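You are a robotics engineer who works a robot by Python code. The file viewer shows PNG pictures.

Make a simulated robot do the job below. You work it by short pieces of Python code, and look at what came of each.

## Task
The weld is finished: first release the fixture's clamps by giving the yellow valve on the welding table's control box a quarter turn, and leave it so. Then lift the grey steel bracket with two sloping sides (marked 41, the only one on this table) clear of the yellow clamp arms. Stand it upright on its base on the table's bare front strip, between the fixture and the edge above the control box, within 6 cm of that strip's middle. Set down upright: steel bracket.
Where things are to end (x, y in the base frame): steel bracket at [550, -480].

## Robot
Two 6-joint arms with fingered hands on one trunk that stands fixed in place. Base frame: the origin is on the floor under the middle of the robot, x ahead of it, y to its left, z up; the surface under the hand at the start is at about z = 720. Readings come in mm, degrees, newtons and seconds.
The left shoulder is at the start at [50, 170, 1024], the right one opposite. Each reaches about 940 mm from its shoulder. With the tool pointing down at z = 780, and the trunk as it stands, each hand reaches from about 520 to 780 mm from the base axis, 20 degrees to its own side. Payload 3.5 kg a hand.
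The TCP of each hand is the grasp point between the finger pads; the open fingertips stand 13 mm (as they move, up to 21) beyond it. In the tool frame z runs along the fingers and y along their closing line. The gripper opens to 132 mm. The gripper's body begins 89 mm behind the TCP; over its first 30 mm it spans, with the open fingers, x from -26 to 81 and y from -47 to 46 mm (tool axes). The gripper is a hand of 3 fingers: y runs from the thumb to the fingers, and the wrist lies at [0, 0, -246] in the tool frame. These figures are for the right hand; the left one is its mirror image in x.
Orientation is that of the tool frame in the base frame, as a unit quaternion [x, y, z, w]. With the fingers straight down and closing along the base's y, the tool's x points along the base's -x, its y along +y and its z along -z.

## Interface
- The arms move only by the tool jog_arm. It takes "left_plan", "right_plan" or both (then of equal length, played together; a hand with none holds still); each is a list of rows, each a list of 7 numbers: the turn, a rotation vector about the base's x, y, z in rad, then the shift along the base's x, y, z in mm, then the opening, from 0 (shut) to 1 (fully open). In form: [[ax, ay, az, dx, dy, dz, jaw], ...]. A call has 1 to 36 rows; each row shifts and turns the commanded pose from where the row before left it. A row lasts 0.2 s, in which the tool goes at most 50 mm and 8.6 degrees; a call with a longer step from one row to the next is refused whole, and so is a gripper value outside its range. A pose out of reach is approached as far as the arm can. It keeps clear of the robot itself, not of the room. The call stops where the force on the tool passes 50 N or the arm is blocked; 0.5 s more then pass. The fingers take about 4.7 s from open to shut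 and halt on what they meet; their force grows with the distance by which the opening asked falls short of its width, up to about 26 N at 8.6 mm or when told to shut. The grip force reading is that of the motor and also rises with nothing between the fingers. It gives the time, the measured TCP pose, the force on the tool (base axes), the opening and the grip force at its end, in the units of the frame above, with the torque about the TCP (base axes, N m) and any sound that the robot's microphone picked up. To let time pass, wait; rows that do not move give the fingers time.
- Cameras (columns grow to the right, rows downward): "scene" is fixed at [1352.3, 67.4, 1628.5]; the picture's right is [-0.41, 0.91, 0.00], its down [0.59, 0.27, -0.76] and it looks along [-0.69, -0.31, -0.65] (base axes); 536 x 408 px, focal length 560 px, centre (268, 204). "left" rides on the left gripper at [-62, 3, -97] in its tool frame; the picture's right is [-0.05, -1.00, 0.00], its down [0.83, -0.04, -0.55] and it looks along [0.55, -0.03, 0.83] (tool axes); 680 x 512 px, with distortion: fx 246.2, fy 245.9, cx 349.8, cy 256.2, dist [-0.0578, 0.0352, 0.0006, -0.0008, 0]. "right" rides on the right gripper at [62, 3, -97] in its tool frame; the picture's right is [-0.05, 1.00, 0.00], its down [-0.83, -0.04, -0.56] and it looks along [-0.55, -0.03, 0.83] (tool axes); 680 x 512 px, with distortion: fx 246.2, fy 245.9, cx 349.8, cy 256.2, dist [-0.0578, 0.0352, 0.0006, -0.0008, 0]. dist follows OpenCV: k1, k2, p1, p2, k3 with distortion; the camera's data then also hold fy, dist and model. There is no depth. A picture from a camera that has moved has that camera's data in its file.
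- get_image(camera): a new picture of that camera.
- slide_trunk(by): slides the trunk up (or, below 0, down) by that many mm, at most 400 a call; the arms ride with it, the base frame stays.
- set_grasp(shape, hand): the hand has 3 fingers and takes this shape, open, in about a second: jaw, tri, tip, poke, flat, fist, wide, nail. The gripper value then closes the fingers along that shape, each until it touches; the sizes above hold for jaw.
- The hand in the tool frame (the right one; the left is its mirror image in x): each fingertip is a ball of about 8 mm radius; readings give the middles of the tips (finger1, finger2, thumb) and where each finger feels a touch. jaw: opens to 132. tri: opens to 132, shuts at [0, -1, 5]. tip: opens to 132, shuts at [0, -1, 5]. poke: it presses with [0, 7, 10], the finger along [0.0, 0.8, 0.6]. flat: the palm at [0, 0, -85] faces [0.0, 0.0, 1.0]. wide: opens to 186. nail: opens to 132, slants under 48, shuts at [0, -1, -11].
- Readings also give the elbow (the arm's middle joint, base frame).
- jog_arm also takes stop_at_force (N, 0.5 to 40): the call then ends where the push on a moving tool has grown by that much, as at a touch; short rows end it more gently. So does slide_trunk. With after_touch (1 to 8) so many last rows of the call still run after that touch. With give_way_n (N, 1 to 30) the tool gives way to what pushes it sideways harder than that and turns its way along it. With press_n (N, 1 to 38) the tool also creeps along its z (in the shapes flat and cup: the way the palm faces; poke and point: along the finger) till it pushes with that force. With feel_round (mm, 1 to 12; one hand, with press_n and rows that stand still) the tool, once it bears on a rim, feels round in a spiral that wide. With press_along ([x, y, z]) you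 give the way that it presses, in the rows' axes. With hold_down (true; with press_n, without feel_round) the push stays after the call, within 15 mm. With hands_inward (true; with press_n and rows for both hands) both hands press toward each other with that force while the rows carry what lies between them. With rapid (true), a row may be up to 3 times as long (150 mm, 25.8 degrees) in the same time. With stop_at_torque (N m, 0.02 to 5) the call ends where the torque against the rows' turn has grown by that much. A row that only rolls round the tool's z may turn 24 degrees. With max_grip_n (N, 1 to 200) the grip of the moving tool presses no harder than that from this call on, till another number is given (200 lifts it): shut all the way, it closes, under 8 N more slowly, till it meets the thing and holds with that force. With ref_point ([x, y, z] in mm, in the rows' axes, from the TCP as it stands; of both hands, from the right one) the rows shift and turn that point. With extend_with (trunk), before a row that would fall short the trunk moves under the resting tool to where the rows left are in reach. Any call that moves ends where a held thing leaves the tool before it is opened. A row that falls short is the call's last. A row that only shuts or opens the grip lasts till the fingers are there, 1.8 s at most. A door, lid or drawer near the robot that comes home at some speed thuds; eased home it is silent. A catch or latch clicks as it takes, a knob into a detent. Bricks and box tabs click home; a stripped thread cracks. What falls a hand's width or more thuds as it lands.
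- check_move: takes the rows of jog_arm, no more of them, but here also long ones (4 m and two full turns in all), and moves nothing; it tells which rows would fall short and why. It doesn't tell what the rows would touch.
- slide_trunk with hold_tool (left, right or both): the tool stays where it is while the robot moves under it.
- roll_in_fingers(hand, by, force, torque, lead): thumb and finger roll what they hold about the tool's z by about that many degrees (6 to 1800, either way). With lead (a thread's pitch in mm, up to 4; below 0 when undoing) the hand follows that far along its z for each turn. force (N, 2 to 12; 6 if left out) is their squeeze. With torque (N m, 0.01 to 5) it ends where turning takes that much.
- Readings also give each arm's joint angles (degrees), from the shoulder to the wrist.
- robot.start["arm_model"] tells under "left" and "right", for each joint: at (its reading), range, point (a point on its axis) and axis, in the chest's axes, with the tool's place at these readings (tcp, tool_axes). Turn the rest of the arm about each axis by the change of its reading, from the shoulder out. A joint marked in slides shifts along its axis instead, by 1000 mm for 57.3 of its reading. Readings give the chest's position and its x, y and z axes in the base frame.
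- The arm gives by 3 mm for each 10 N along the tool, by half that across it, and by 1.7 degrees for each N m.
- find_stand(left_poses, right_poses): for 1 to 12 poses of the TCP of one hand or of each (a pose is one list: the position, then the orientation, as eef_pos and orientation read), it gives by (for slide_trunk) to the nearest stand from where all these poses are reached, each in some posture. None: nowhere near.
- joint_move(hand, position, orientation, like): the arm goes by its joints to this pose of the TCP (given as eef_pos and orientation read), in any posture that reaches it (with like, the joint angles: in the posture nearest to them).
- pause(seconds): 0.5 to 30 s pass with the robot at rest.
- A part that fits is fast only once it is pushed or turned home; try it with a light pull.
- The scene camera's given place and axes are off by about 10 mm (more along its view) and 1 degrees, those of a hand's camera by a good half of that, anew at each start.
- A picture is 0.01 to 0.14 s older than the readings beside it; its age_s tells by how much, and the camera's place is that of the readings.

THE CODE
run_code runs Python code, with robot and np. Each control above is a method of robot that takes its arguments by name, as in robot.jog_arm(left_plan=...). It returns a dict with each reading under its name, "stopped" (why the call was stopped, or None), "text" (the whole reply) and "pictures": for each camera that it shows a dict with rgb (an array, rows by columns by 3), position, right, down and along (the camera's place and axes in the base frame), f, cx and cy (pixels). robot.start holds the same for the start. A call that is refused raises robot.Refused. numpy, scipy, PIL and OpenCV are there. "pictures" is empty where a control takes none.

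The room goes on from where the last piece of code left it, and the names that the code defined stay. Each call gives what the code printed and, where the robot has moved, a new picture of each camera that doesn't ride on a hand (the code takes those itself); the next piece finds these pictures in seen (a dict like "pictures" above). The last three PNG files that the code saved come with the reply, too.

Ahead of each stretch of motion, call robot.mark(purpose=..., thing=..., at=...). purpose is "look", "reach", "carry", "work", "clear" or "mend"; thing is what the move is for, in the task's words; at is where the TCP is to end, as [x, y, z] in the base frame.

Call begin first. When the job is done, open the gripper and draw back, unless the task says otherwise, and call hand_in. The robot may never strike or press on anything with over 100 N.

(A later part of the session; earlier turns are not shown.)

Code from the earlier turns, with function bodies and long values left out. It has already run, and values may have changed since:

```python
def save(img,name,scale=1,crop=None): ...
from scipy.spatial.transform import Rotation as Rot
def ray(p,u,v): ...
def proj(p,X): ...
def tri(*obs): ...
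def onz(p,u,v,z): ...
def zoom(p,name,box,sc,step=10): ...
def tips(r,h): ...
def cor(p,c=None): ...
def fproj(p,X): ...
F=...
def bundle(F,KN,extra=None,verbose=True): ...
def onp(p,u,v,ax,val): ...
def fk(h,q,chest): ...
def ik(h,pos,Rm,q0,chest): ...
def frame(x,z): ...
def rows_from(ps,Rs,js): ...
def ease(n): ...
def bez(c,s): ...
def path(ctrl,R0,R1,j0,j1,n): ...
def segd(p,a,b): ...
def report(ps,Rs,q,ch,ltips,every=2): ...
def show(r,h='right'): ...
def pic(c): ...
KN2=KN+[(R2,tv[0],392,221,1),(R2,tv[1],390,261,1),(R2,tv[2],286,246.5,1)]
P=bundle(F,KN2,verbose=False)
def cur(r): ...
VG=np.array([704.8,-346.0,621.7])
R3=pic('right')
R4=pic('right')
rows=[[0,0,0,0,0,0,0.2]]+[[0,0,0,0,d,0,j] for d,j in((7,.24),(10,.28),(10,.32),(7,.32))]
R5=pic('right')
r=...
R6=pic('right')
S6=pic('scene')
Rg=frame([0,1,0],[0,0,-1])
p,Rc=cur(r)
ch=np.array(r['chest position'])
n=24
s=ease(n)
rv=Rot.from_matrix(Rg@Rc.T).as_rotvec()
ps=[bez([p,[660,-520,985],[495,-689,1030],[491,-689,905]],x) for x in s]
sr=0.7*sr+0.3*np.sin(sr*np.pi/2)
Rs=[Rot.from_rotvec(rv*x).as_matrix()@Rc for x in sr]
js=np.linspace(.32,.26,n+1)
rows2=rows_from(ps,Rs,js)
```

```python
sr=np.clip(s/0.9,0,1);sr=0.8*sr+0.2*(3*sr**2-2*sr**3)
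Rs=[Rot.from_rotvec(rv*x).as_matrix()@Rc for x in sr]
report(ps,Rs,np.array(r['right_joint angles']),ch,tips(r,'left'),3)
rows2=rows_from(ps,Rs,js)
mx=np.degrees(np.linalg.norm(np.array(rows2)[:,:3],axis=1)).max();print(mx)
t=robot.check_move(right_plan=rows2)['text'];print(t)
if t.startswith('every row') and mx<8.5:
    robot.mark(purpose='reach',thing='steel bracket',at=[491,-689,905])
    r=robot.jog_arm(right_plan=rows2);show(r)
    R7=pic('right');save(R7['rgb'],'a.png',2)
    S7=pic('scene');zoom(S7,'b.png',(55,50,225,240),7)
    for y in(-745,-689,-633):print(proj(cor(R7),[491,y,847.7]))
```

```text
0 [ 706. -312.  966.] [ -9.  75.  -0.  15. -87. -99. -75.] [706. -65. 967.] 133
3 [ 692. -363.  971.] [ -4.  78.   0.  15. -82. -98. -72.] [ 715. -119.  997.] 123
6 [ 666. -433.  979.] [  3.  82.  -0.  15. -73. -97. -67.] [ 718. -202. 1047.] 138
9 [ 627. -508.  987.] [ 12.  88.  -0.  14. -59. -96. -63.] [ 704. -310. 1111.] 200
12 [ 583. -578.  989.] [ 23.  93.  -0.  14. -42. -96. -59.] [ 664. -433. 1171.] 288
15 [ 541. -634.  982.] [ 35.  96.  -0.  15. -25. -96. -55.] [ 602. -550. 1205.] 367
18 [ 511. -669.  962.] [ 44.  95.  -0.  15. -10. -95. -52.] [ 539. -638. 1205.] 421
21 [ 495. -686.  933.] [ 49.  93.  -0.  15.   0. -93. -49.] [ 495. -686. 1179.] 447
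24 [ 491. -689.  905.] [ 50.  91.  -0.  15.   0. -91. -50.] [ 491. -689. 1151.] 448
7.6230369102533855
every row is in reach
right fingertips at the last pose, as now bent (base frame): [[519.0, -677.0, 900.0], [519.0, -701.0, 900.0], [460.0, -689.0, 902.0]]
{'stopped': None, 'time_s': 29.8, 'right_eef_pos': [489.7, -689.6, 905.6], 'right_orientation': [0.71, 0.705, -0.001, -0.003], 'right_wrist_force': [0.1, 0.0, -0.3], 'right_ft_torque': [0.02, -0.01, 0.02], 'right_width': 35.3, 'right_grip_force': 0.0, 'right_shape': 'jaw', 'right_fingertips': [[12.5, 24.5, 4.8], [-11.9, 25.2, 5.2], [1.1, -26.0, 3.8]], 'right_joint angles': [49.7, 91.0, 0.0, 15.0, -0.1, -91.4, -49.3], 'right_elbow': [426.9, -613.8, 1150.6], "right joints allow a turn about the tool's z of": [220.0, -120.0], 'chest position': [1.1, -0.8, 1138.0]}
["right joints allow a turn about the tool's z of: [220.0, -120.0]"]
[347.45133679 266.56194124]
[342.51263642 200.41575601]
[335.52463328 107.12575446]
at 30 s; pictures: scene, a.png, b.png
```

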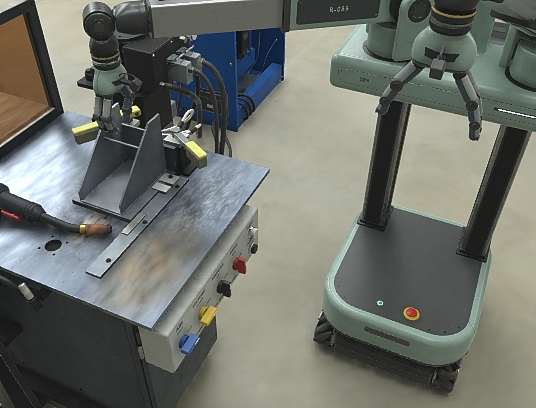

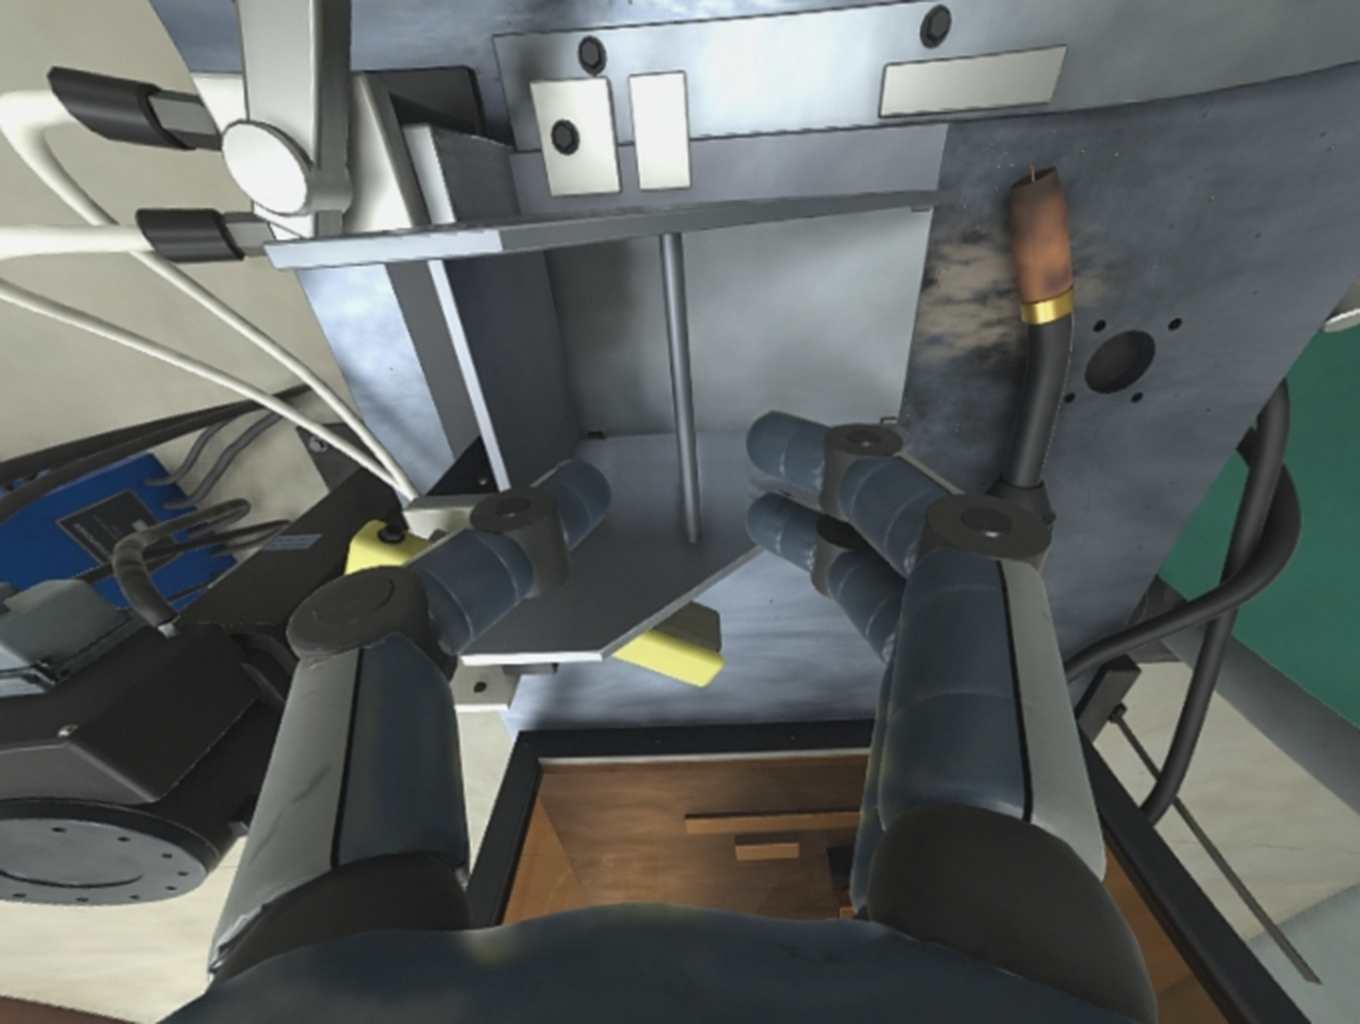

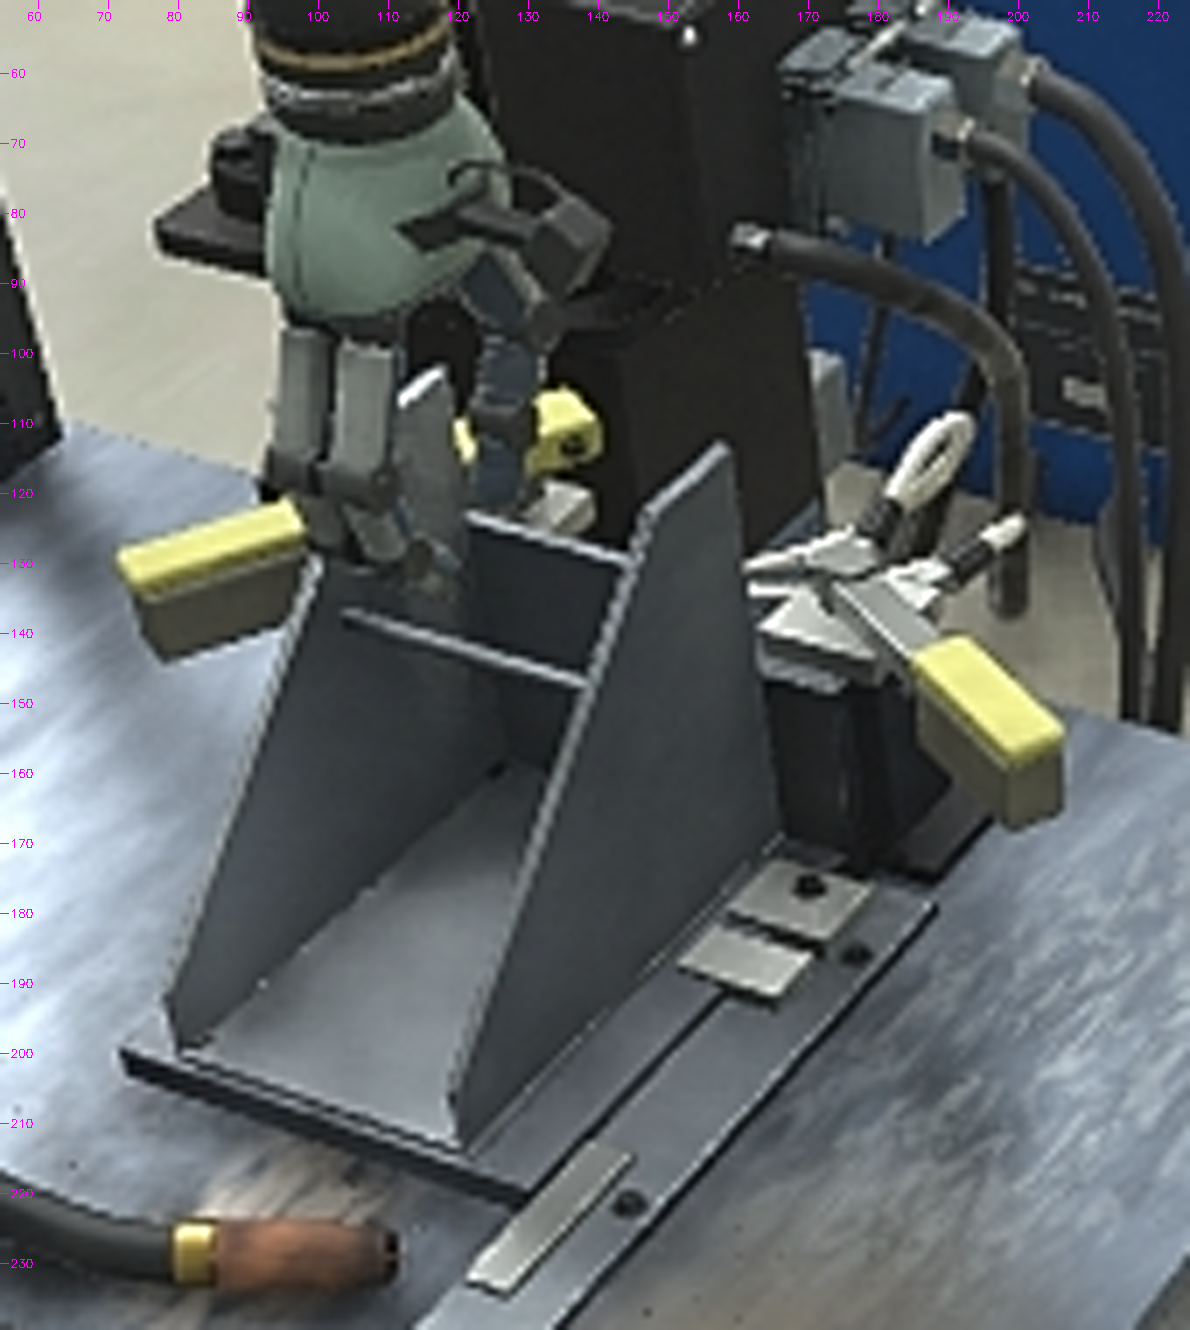

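```python
zoom(R7,'a.png',(120,85,500,350),4,20)
F['rod_far']+=[(R7,347.3,270.3)]
F['bt_near']+=[(R7,134.5,127.5)];F['bt_near2']+=[(R7,250,119.7)];F['bt_far']+=[(R7,231.5,329.5)];F['bt_far2']+=[(R7,300.5,327.5)]
F['hole']+=[(R7,560,180.5)];F['h1']+=[(R7,549.5,162.3)];F['h2']+=[(R7,587.2,161.7)];F['h3']+=[(R7,568.5,198.2)]
F['bolt1']+=[(R7,295.5,26)];F['bolt2']+=[(R7,468,11)];F['stripc']+=[(R7,246.7,18)];F['blk']+=[(R7,265,40.7)]
P=bundle(F,KN2)
print('rod near',onp(R7,336,117,2,P['rod_far'][2]),'dia',onp(R7,331.5,120,2,847),onp(R7,340.5,120,2,847))
```

```text
{'scene': array([-0.88,  0.27, -0.62,  7.31,  5.7 , -8.11]), 'left': array([-0.  ,  0.13, -0.31,  0.03,  1.83, -3.51]), 'right': array([ 0.27,  0.4 , -0.07,  4.35,  3.04, -7.42])}
tc_near [ 279.5 -399.4  720.2] [0.6, 0.2]
tc_far [ 843.5 -397.3  720.2] [0.3, 0.5, 0.2]
y_top [ 705.2 -341.3  645.8] [0.3, 0.3, 0.7, 0.2, 0.3]
y_bot [ 705.9 -340.9  600.4] [0.6, 0.6, 0.5, 0.2]
r_top [ 539.8 -343.6  645.3] [0.2, 0.4, 0.3]
k_top [ 620.3 -341.7  646.3] [0.4, 0.4, 1.2, 0.4, 0.2]
box_t [ 402.5 -375.6  688.6] [0.8, 0.1, 0.3]
box_b [ 402.  -376.3  551.5] [2.4, 0.9]
box_tf [ 827.6 -373.   689.2] [0.7, 1.6, 0.2, 0.3]
estop [204.1  47.  266.8] [0.4, 0.7, 0.1]
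green [204.6 -50.4 260.1] [0.1, 0.1, 0.0]
bolt1 [ 455.8 -573.3  730.6] [0.3, 0.3, 0.3, 0.6, 0.2]
bolt2 [ 600.7 -572.8  730.3] [0.4, 0.5, 0.2]
bolt3 [ 736.9 -576.4  730.1] [0.1, 0.1, 0.0]
stripc [ 414.7 -565.8  727.1] [0.3, 0.4, 0.3, 0.1]
platec [ 333.8 -573.8  729.9] [0.6, 0.2, 0.5, 0.1]
blk [ 429.4 -582.6  739.3] [0.7, 0.1, 0.3, 0.1]
hole [ 745.9 -723.2  720.4] [0.2, 0.4, 0.2, 0.3]
h1 [ 725.2 -701.2  720.4] [0.1, 0.1, 0.1]
h2 [ 767.5 -703.1  720.4] [0.1, 0.1, 0.1]
h3 [ 765.8 -746.1  720.4] [0.3, 0.1, 0.2]
spot [ 357.8 -480.4  720.4] [0.1, 0.3]
bt_near [ 415.4 -632.2  905. ] [0.4, 1.0, 0.8, 0.3]
bt_far [ 415.7 -748.9  905.3] [0.5, 0.3, 0.4, 0.3]
bt_near2 [ 460.9 -632.1  905.5] [0.6, 0.6, 0.7, 0.2]
bt_far2 [ 461.2 -748.1  906. ] [0.3, 0.4, 0.1, 0.3]
pivot [ 376.  -614.2  842.2] [0.2, 0.1]
line_b [ 705.8 -339.2  627.9] [0.0, 0.0]
y_topin [ 705.7 -359.   647.1] [0.5, 0.2]
free [ 669.1 -370.6  623.6] [0.1, 0.1]
clamp [ 706.  -370.4  658.5] [0.2, 0.1]
rod_far [ 490.3 -747.9  848. ] [0.6, 0.2, 0.1]
toe_nt [ 609.8 -632.   765. ] [0.0, 0.0]
toe_nb [ 608.1 -632.9  737.6] [0.1, 0.0]
toe_ft [ 609.9 -748.9  765.2] [0.0, 0.0]
[array([0.5, 0.4]), array([ 1.2, -0.1]), array([ 0.7, -0.3]), array([0.6, 0.6]), array([0.5, 0.9]), array([-0. ,  2.4]), array([0.1, 1.4]), array([2.1, 3.5])]
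rod near [ 490.5 -636.6  848. ] dia [ 487.7 -638.1  847. ] [ 493.  -638.4  847. ]
at 30 s; pictures: a.png
```

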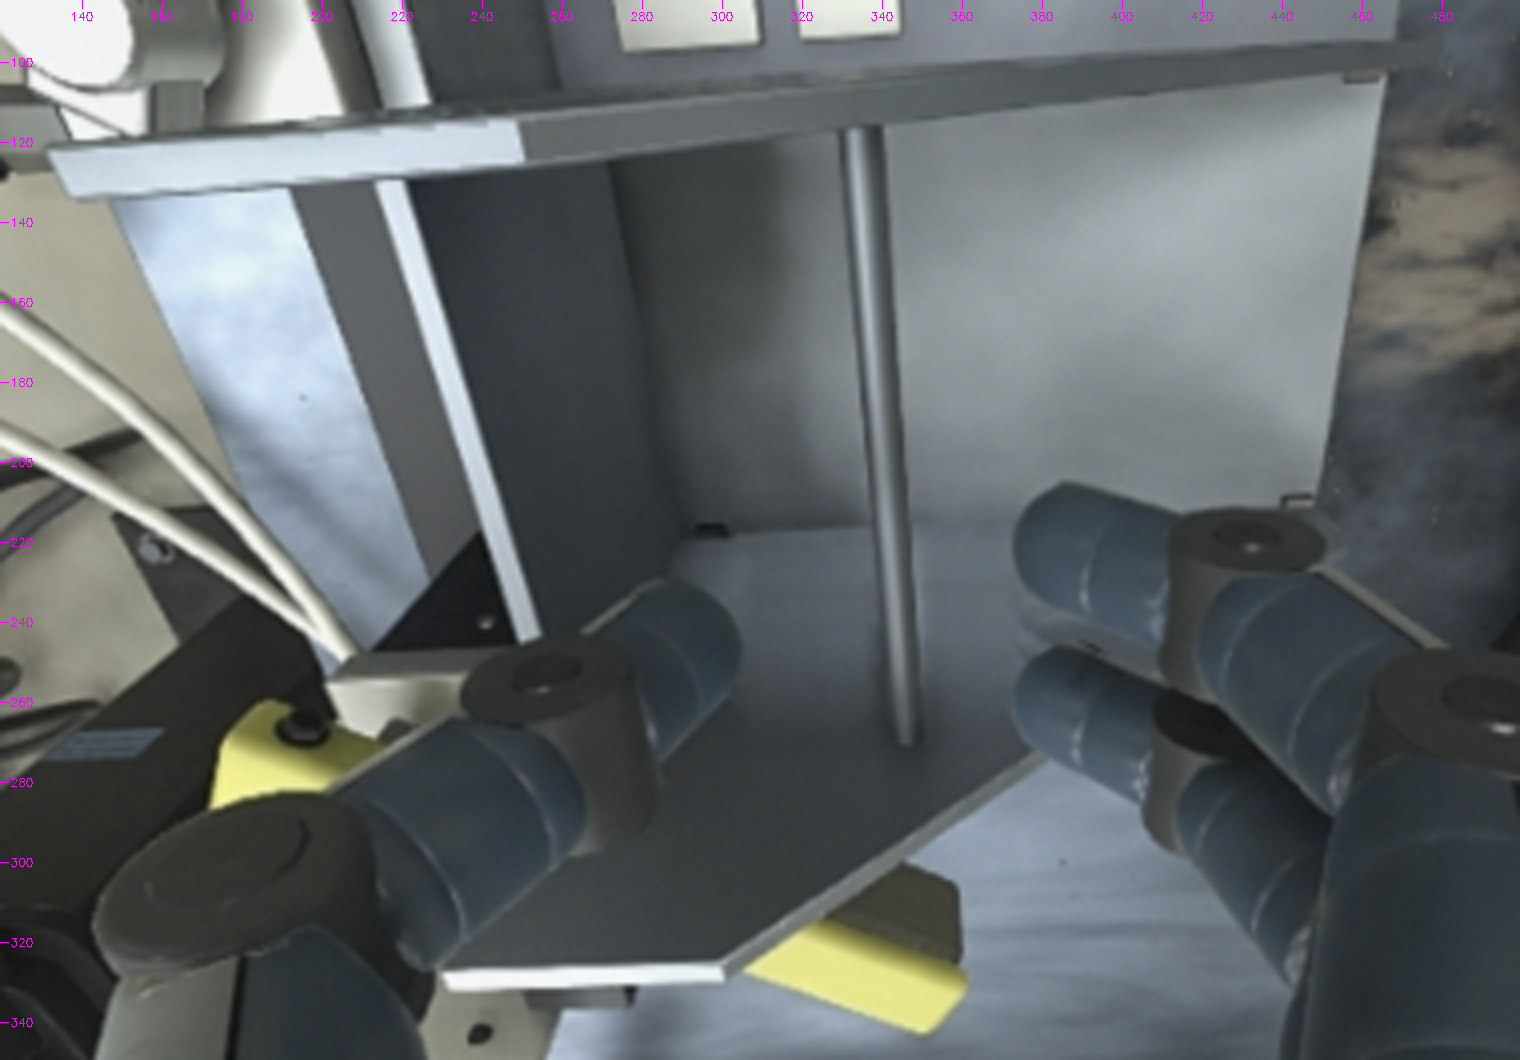

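```python
G=np.array([490.6,-690.5,844.5])
p,Rc=cur(r)
robot.mark(purpose='reach',thing='steel bracket',at=G.tolist())
ps,Rs,js=path([p,G],Rg,Rg,0.26,0.18,8)
r=robot.jog_arm(right_plan=rows_from(ps,Rs,js));show(r)
R8=pic('right');zoom(R8,'a.png',(200,100,480,340),4,20)
if r['stopped'] is None and np.linalg.norm(r['right_wrist_force'])<5 and np.linalg.norm(np.array(r['right_eef_pos'])-G)<3:
    r=robot.jog_arm(right_plan=[[0,0,0,0,0,0,0]]*3);show(r)
    R9=pic('right');zoom(R9,'b.png',(200,100,480,340),4,20)
```

```text
{'stopped': None, 'time_s': 31.9, 'right_eef_pos': [490.3, -689.5, 844.7], 'right_orientation': [0.71, 0.705, -0.001, -0.003], 'right_wrist_force': [0.5, -0.7, -0.2], 'right_ft_torque': [-0.04, 0.0, -0.03], 'right_width': 22.2, 'right_grip_force': 0.0, 'right_shape': 'jaw', 'right_fingertips': [[12.8, 19.5, 5.2], [-11.1, 20.4, 6.4], [0.1, -20.0, 5.0]], 'right_joint angles': [49.6, 86.0, 0.0, 15.1, -0.1, -86.4, -49.2], 'right_elbow': [428.4, -613.0, 1098.8], "right joints allow a turn about the tool's z of": [220.0, -120.0], 'chest position': [1.1, -0.8, 1138.0]}
["right joints allow a turn about the tool's z of: [220.0, -120.0]"]
{'stopped': None, 'time_s': 33.7, 'right_eef_pos': [487.8, -690.0, 839.6], 'right_orientation': [0.71, 0.704, -0.001, -0.006], 'right_wrist_force': [-5.5, 0.5, -3.4], 'right_mean force': [-1.7, 0.21, -0.93], 'right_ft_torque': [-0.01, 0.0, 0.01], 'right_width': 0.0, 'right_grip_force': 25.5, 'right_shape': 'jaw', 'right_fingertips': [[12.5, 2.6, 3.0], [-11.9, 2.3, 3.5], [-0.1, -5.6, 2.4]], 'right_touch': [[10.5, 1.2, -2.3], None, [-0.9, -2.4, -3.0]], 'right_joint angles': [49.7, 85.6, 0.0, 15.1, -0.2, -86.1, -49.3], 'right_elbow': [425.6, -614.0, 1095.2], "right joints allow a turn about the tool's z of": [220.0, -120.0], 'chest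 position': [-0.9, -0.8, 1138.6]}
["right joints allow a turn about the tool's z of: [220.0, -120.0]"]
at 34 s; pictures: scene, a.png, b.png
```

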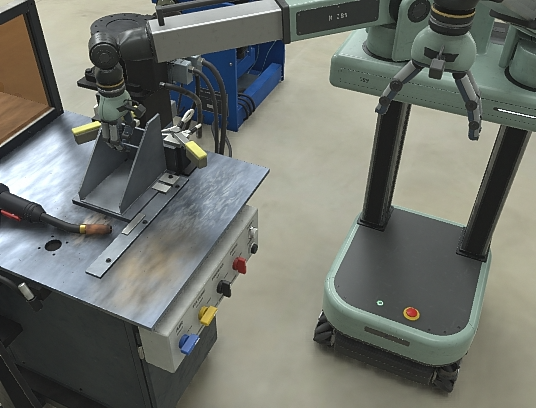

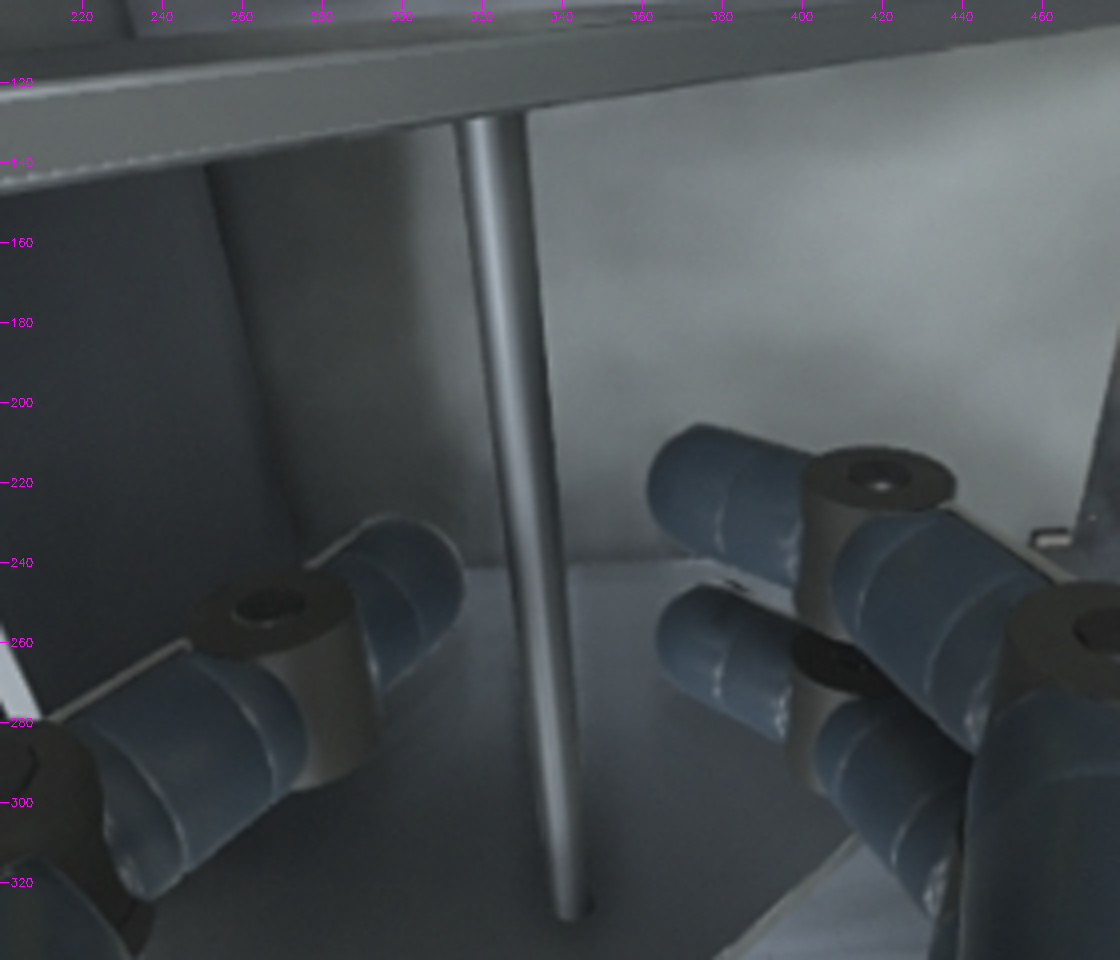

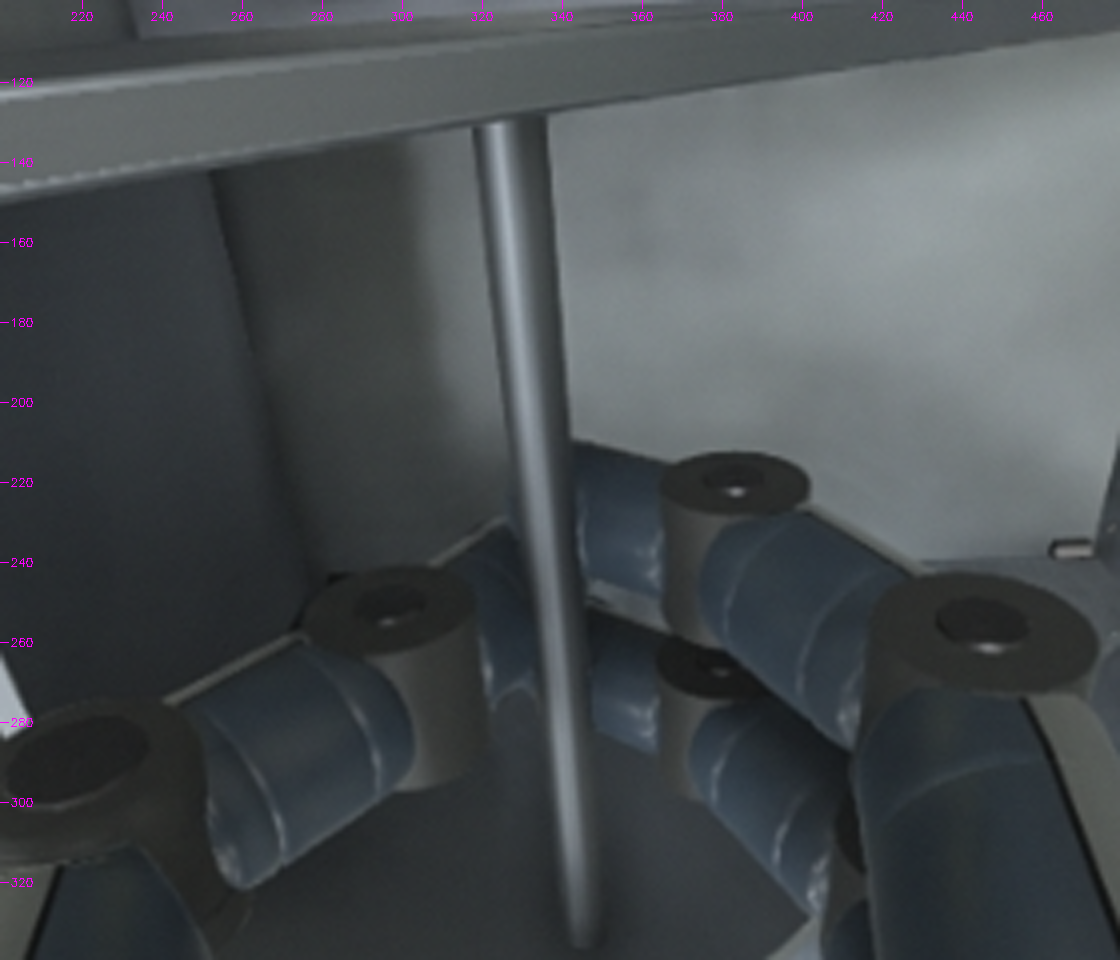

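```python
robot.mark(purpose='carry',thing='steel bracket',at=[493,-690,875])
r=robot.jog_arm(right_plan=[[0,0,0,dx,0,dz,0] for dx,dz in((0,2),(0,3),(0,4),(0.5,5),(1,6),(1,6),(0.5,4))]);show(r)
R10=pic('right');save(R10['rgb'],'a.png',2)
S10=pic('scene');zoom(S10,'b.png',(55,50,225,240),7)
```

```text
{'stopped': None, 'time_s': 36.5, 'right_eef_pos': [495.1, -689.8, 874.7], 'right_orientation': [0.71, 0.704, -0.001, -0.006], 'right_wrist_force': [-0.4, -0.5, -33.1], 'right_ft_torque': [0.01, 0.02, 0.02], 'right_width': 0.0, 'right_grip_force': 26.7, 'right_shape': 'jaw', 'right_fingertips': [[11.6, 3.6, 4.6], [-11.7, 3.3, 4.6], [-0.3, -4.6, 2.9]], 'right_touch': [[11.3, 2.3, -1.1], [-11.3, 3.3, -2.1], [0.1, -1.3, -0.7]], 'right_joint angles': [49.3, 88.7, 0.0, 15.1, -0.2, -89.2, -48.9], 'right_elbow': [428.0, -610.7, 1127.5], "right joints allow a turn about the tool's z of": [220.0, -120.0], 'chest position': [2.1, -3.0, 1140.4]}
["right joints allow a turn about the tool's z of: [220.0, -120.0]"]
at 37 s; pictures: scene, a.png, b.png
```

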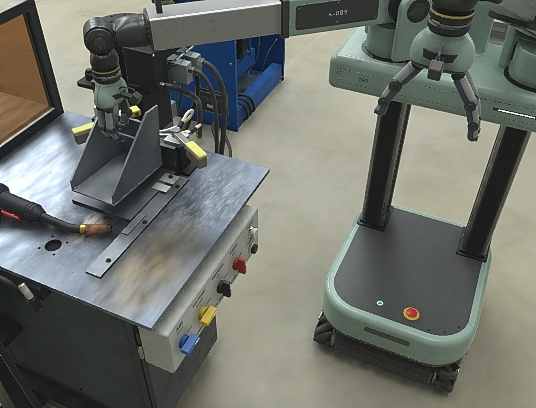

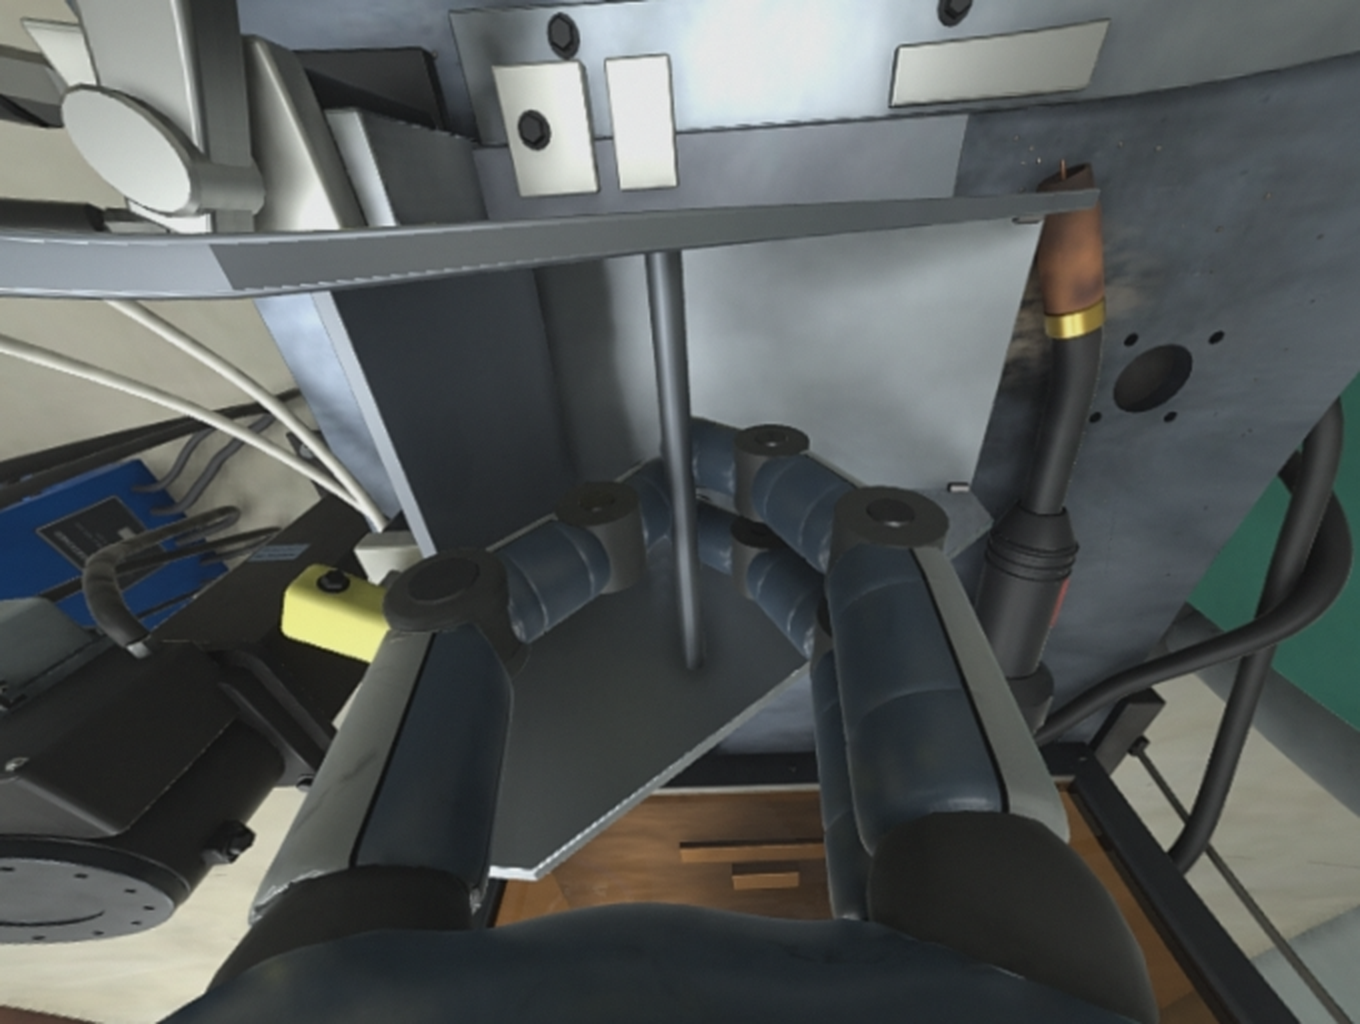

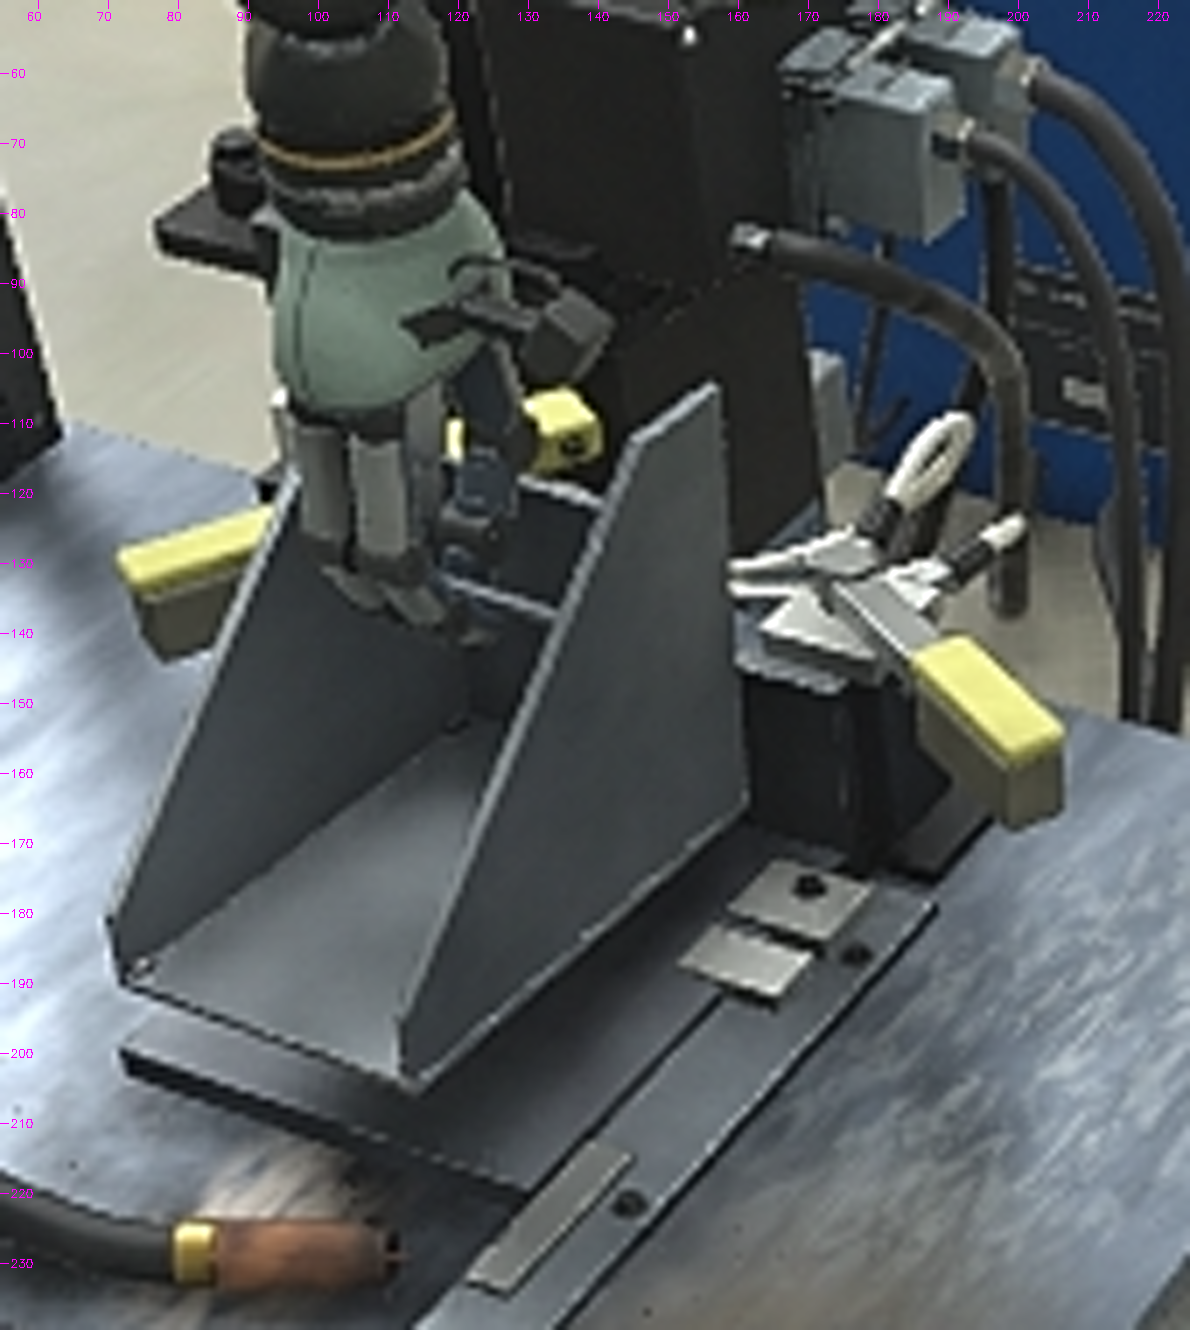

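```python
from scipy.interpolate import BSpline
p,Rc=cur(r)
C=np.array([p,[497,-690,930],[505,-690,990],[535,-585,992],[560,-481,990],[558,-481,915],[553,-481,856]],float)
k=3;kn=np.r_[[0]*k,np.linspace(0,1,len(C)-k+1),[1]*k];sp=BSpline(kn,C,k)
u=np.linspace(0,1,1000);D=sp(u);al=np.r_[0,np.cumsum(np.linalg.norm(np.diff(D,axis=0),axis=1))]
w=np.minimum(np.minimum(np.arange(1,37),np.arange(36,0,-1)),5.);s=np.r_[0,np.cumsum(w)]/w.sum()
ps=list(sp(np.interp(s*al[-1],al,u)));print(al[-1]);print(np.array(ps)[::3].round())
rows3=rows_from(ps,[Rg]*37,[0]*37)
t=robot.check_move(right_plan=rows3)['text'];print(t)
if t.startswith('every row'):
    robot.mark(purpose='carry',thing='steel bracket',at=[553,-481,856])
    r=robot.jog_arm(right_plan=rows3);show(r)
    R11=pic('right');save(R11['rgb'],'a.png',2)
    S11=pic('scene');zoom(S11,'b.png',(80,80,290,310),6)
```

```text
413.18806610705997
[[ 495. -690.  875.]
 [ 496. -690.  890.]
 [ 498. -689.  926.]
 [ 504. -681.  963.]
 [ 515. -653.  985.]
 [ 526. -616.  991.]
 [ 536. -579.  991.]
 [ 545. -541.  990.]
 [ 554. -506.  978.]
 [ 557. -486.  946.]
 [ 557. -482.  908.]
 [ 554. -481.  871.]
 [ 553. -481.  856.]]
every row is in reach
right fingertips at the last pose, as now bent (base frame): [[556.0, -469.0, 851.0], [555.0, -493.0, 851.0], [547.0, -481.0, 853.0]]
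{'stopped': None, 'time_s': 44.1, 'right_eef_pos': [551.7, -481.5, 856.7], 'right_orientation': [0.71, 0.705, -0.001, -0.005], 'right_wrist_force': [-0.4, 1.0, -32.5], 'right_ft_torque': [0.05, 0.02, 0.02], 'right_width': 0.0, 'right_grip_force': 25.9, 'right_shape': 'jaw', 'right_fingertips': [[11.6, 3.6, 4.6], [-11.7, 3.3, 4.6], [-0.3, -4.6, 2.9]], 'right_touch': [[11.5, 3.0, -1.0], [-11.1, 3.0, -0.7], [-0.2, -0.9, -0.2]], 'right_joint angles': [31.6, 86.7, 0.0, 9.8, -0.1, -87.2, -31.2], 'right_elbow': [467.3, -428.5, 1112.3], "right joints allow a turn about the tool's z of": [200.0, -140.0], 'chest position': [2.6, -2.7, 1139.4]}
["right joints allow a turn about the tool's z of: [200.0, -140.0]"]
at 44 s; pictures: scene, a.png, b.png
```

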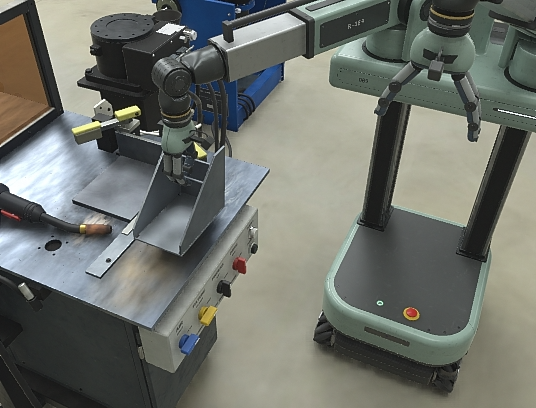

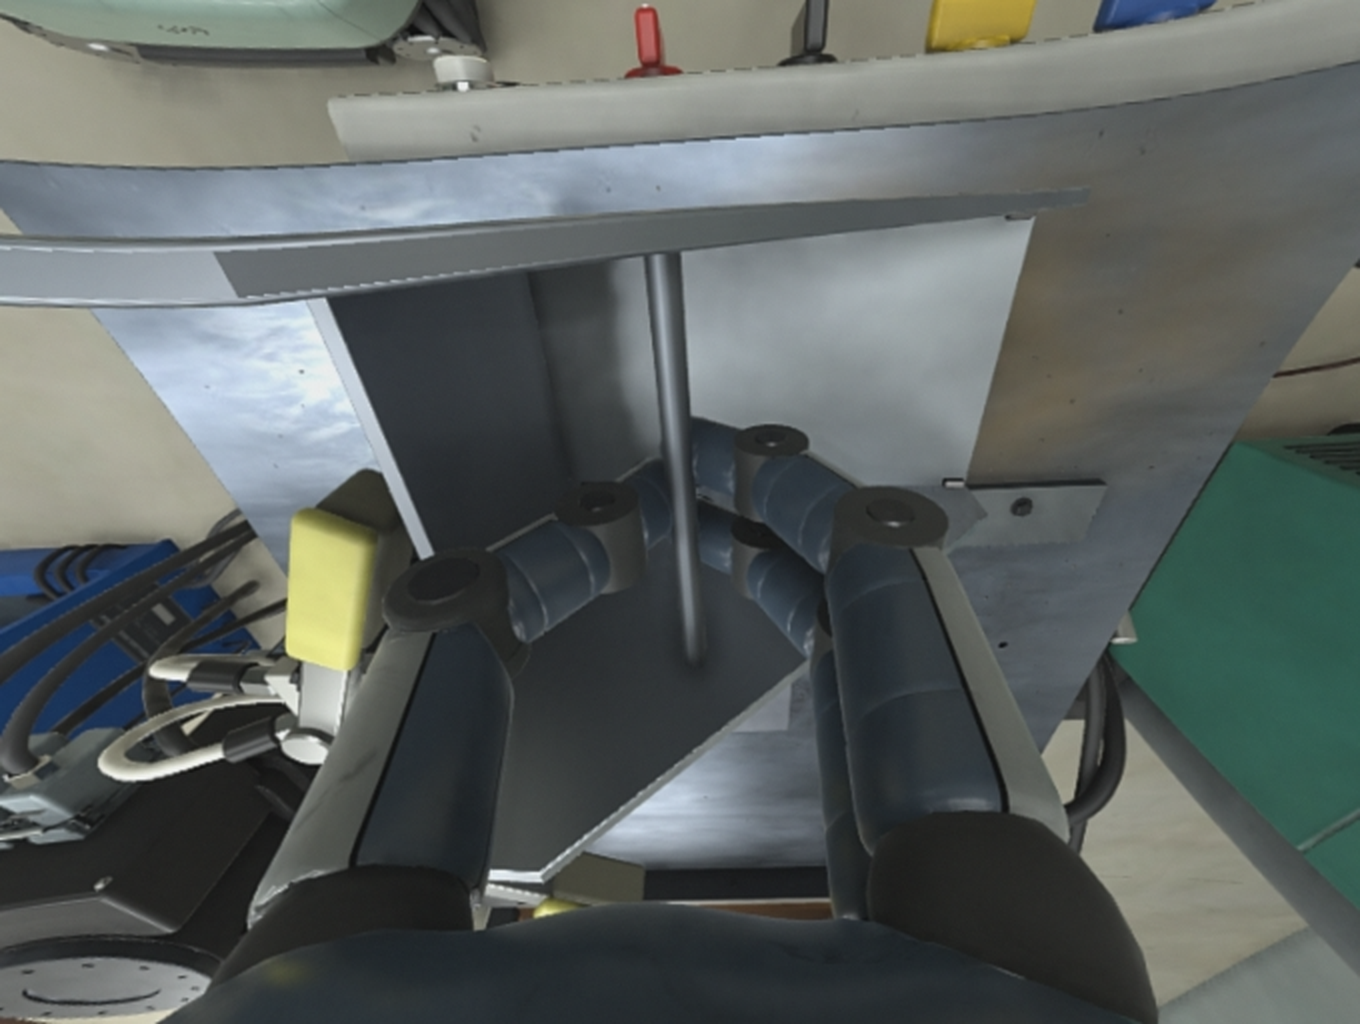

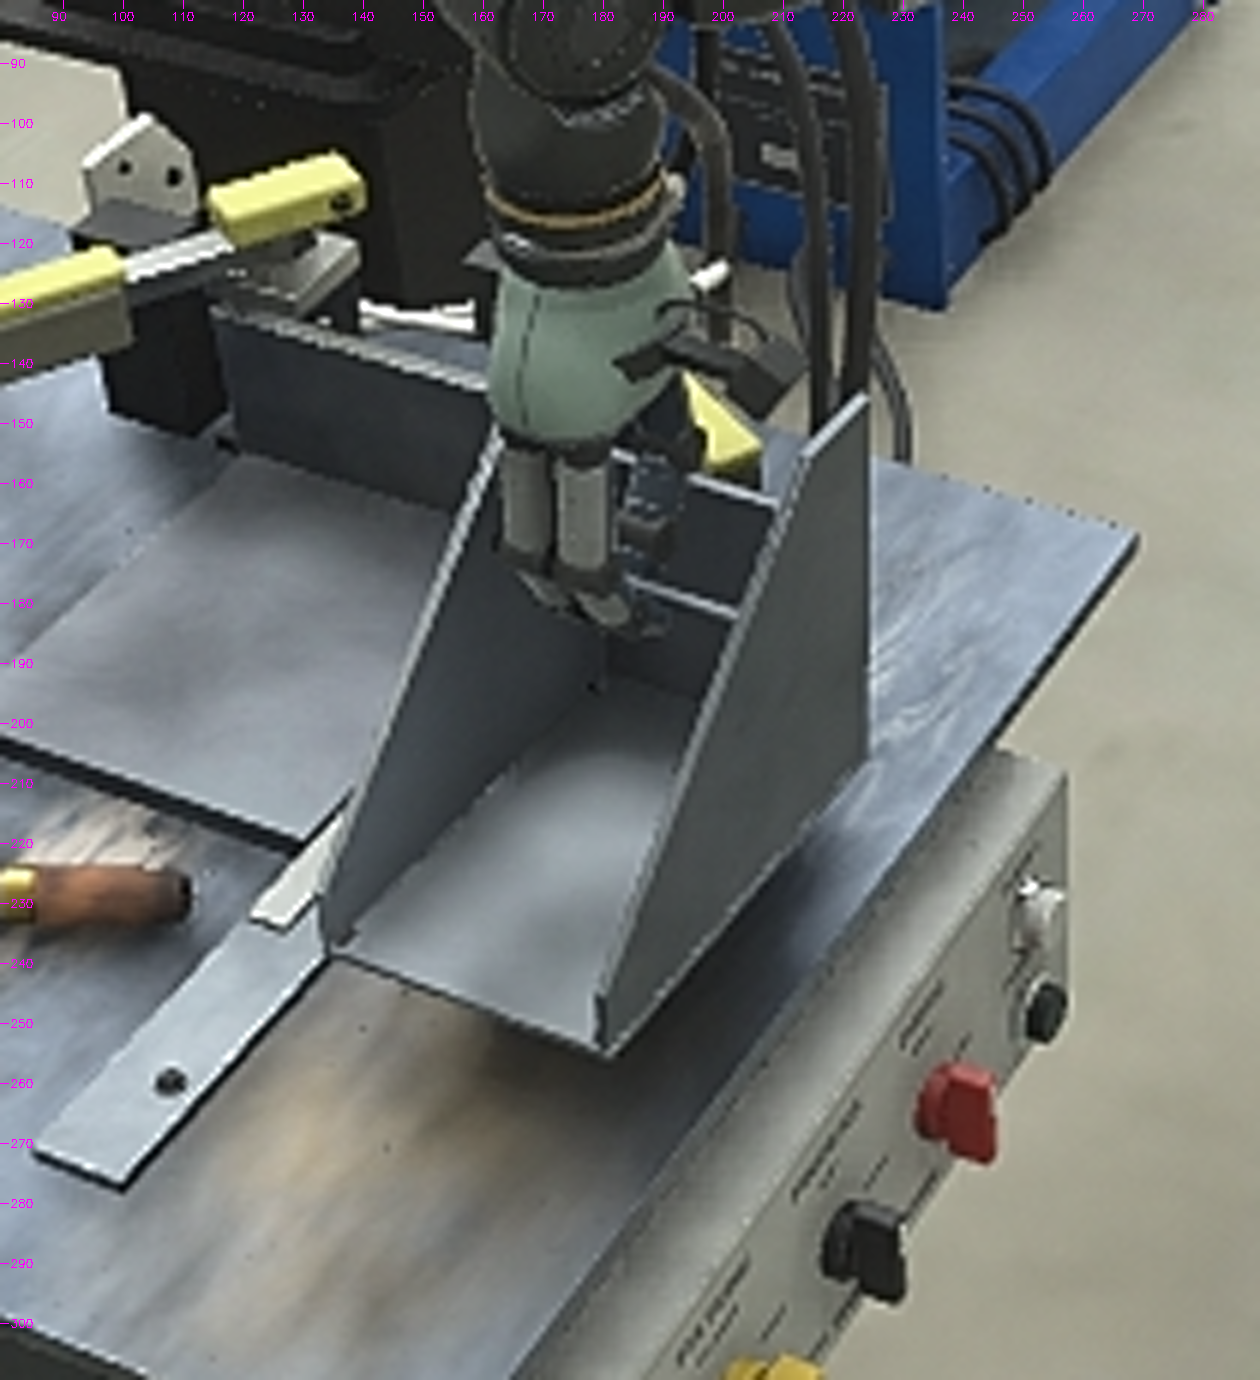

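```python
robot.mark(purpose='carry',thing='steel bracket',at=[552,-481,826])
rows=[[0,0,0,dx,0,dz,0] for dx,dz in((-1,-3),(-1,-5),(-1,-5),(-1,-4),(0,-3),(0,-2),(1,-2),(1.5,-2),(1.5,-2),(0.5,-2))]
r=robot.jog_arm(right_plan=rows);show(r)
R12=pic('right');save(R12['rgb'],'a.png',2)
S12=pic('scene');zoom(S12,'b.png',(80,80,290,310),6)
```

```text
{'stopped': None, 'time_s': 46.5, 'right_eef_pos': [552.1, -481.1, 828.1], 'right_orientation': [0.71, 0.705, -0.001, -0.005], 'right_wrist_force': [0.1, 0.5, -29.6], 'right_ft_torque': [0.04, 0.05, -0.01], 'right_width': 0.0, 'right_grip_force': 25.8, 'right_shape': 'jaw', 'right_fingertips': [[11.6, 3.6, 4.6], [-11.7, 3.3, 4.6], [-0.3, -4.6, 2.9]], 'right_touch': [[10.9, 3.3, -0.9], [-10.9, 3.1, -0.7], [0.3, -1.0, -2.2]], 'right_joint angles': [31.7, 83.9, 0.0, 10.0, 0.0, -84.4, -31.3], 'right_elbow': [466.0, -428.3, 1091.0], "right joints allow a turn about the tool's z of": [200.0, -140.0], 'chest position': [2.5, -2.5, 1139.4]}
["right joints allow a turn about the tool's z of: [200.0, -140.0]"]
at 47 s; pictures: scene, a.png, b.png
```

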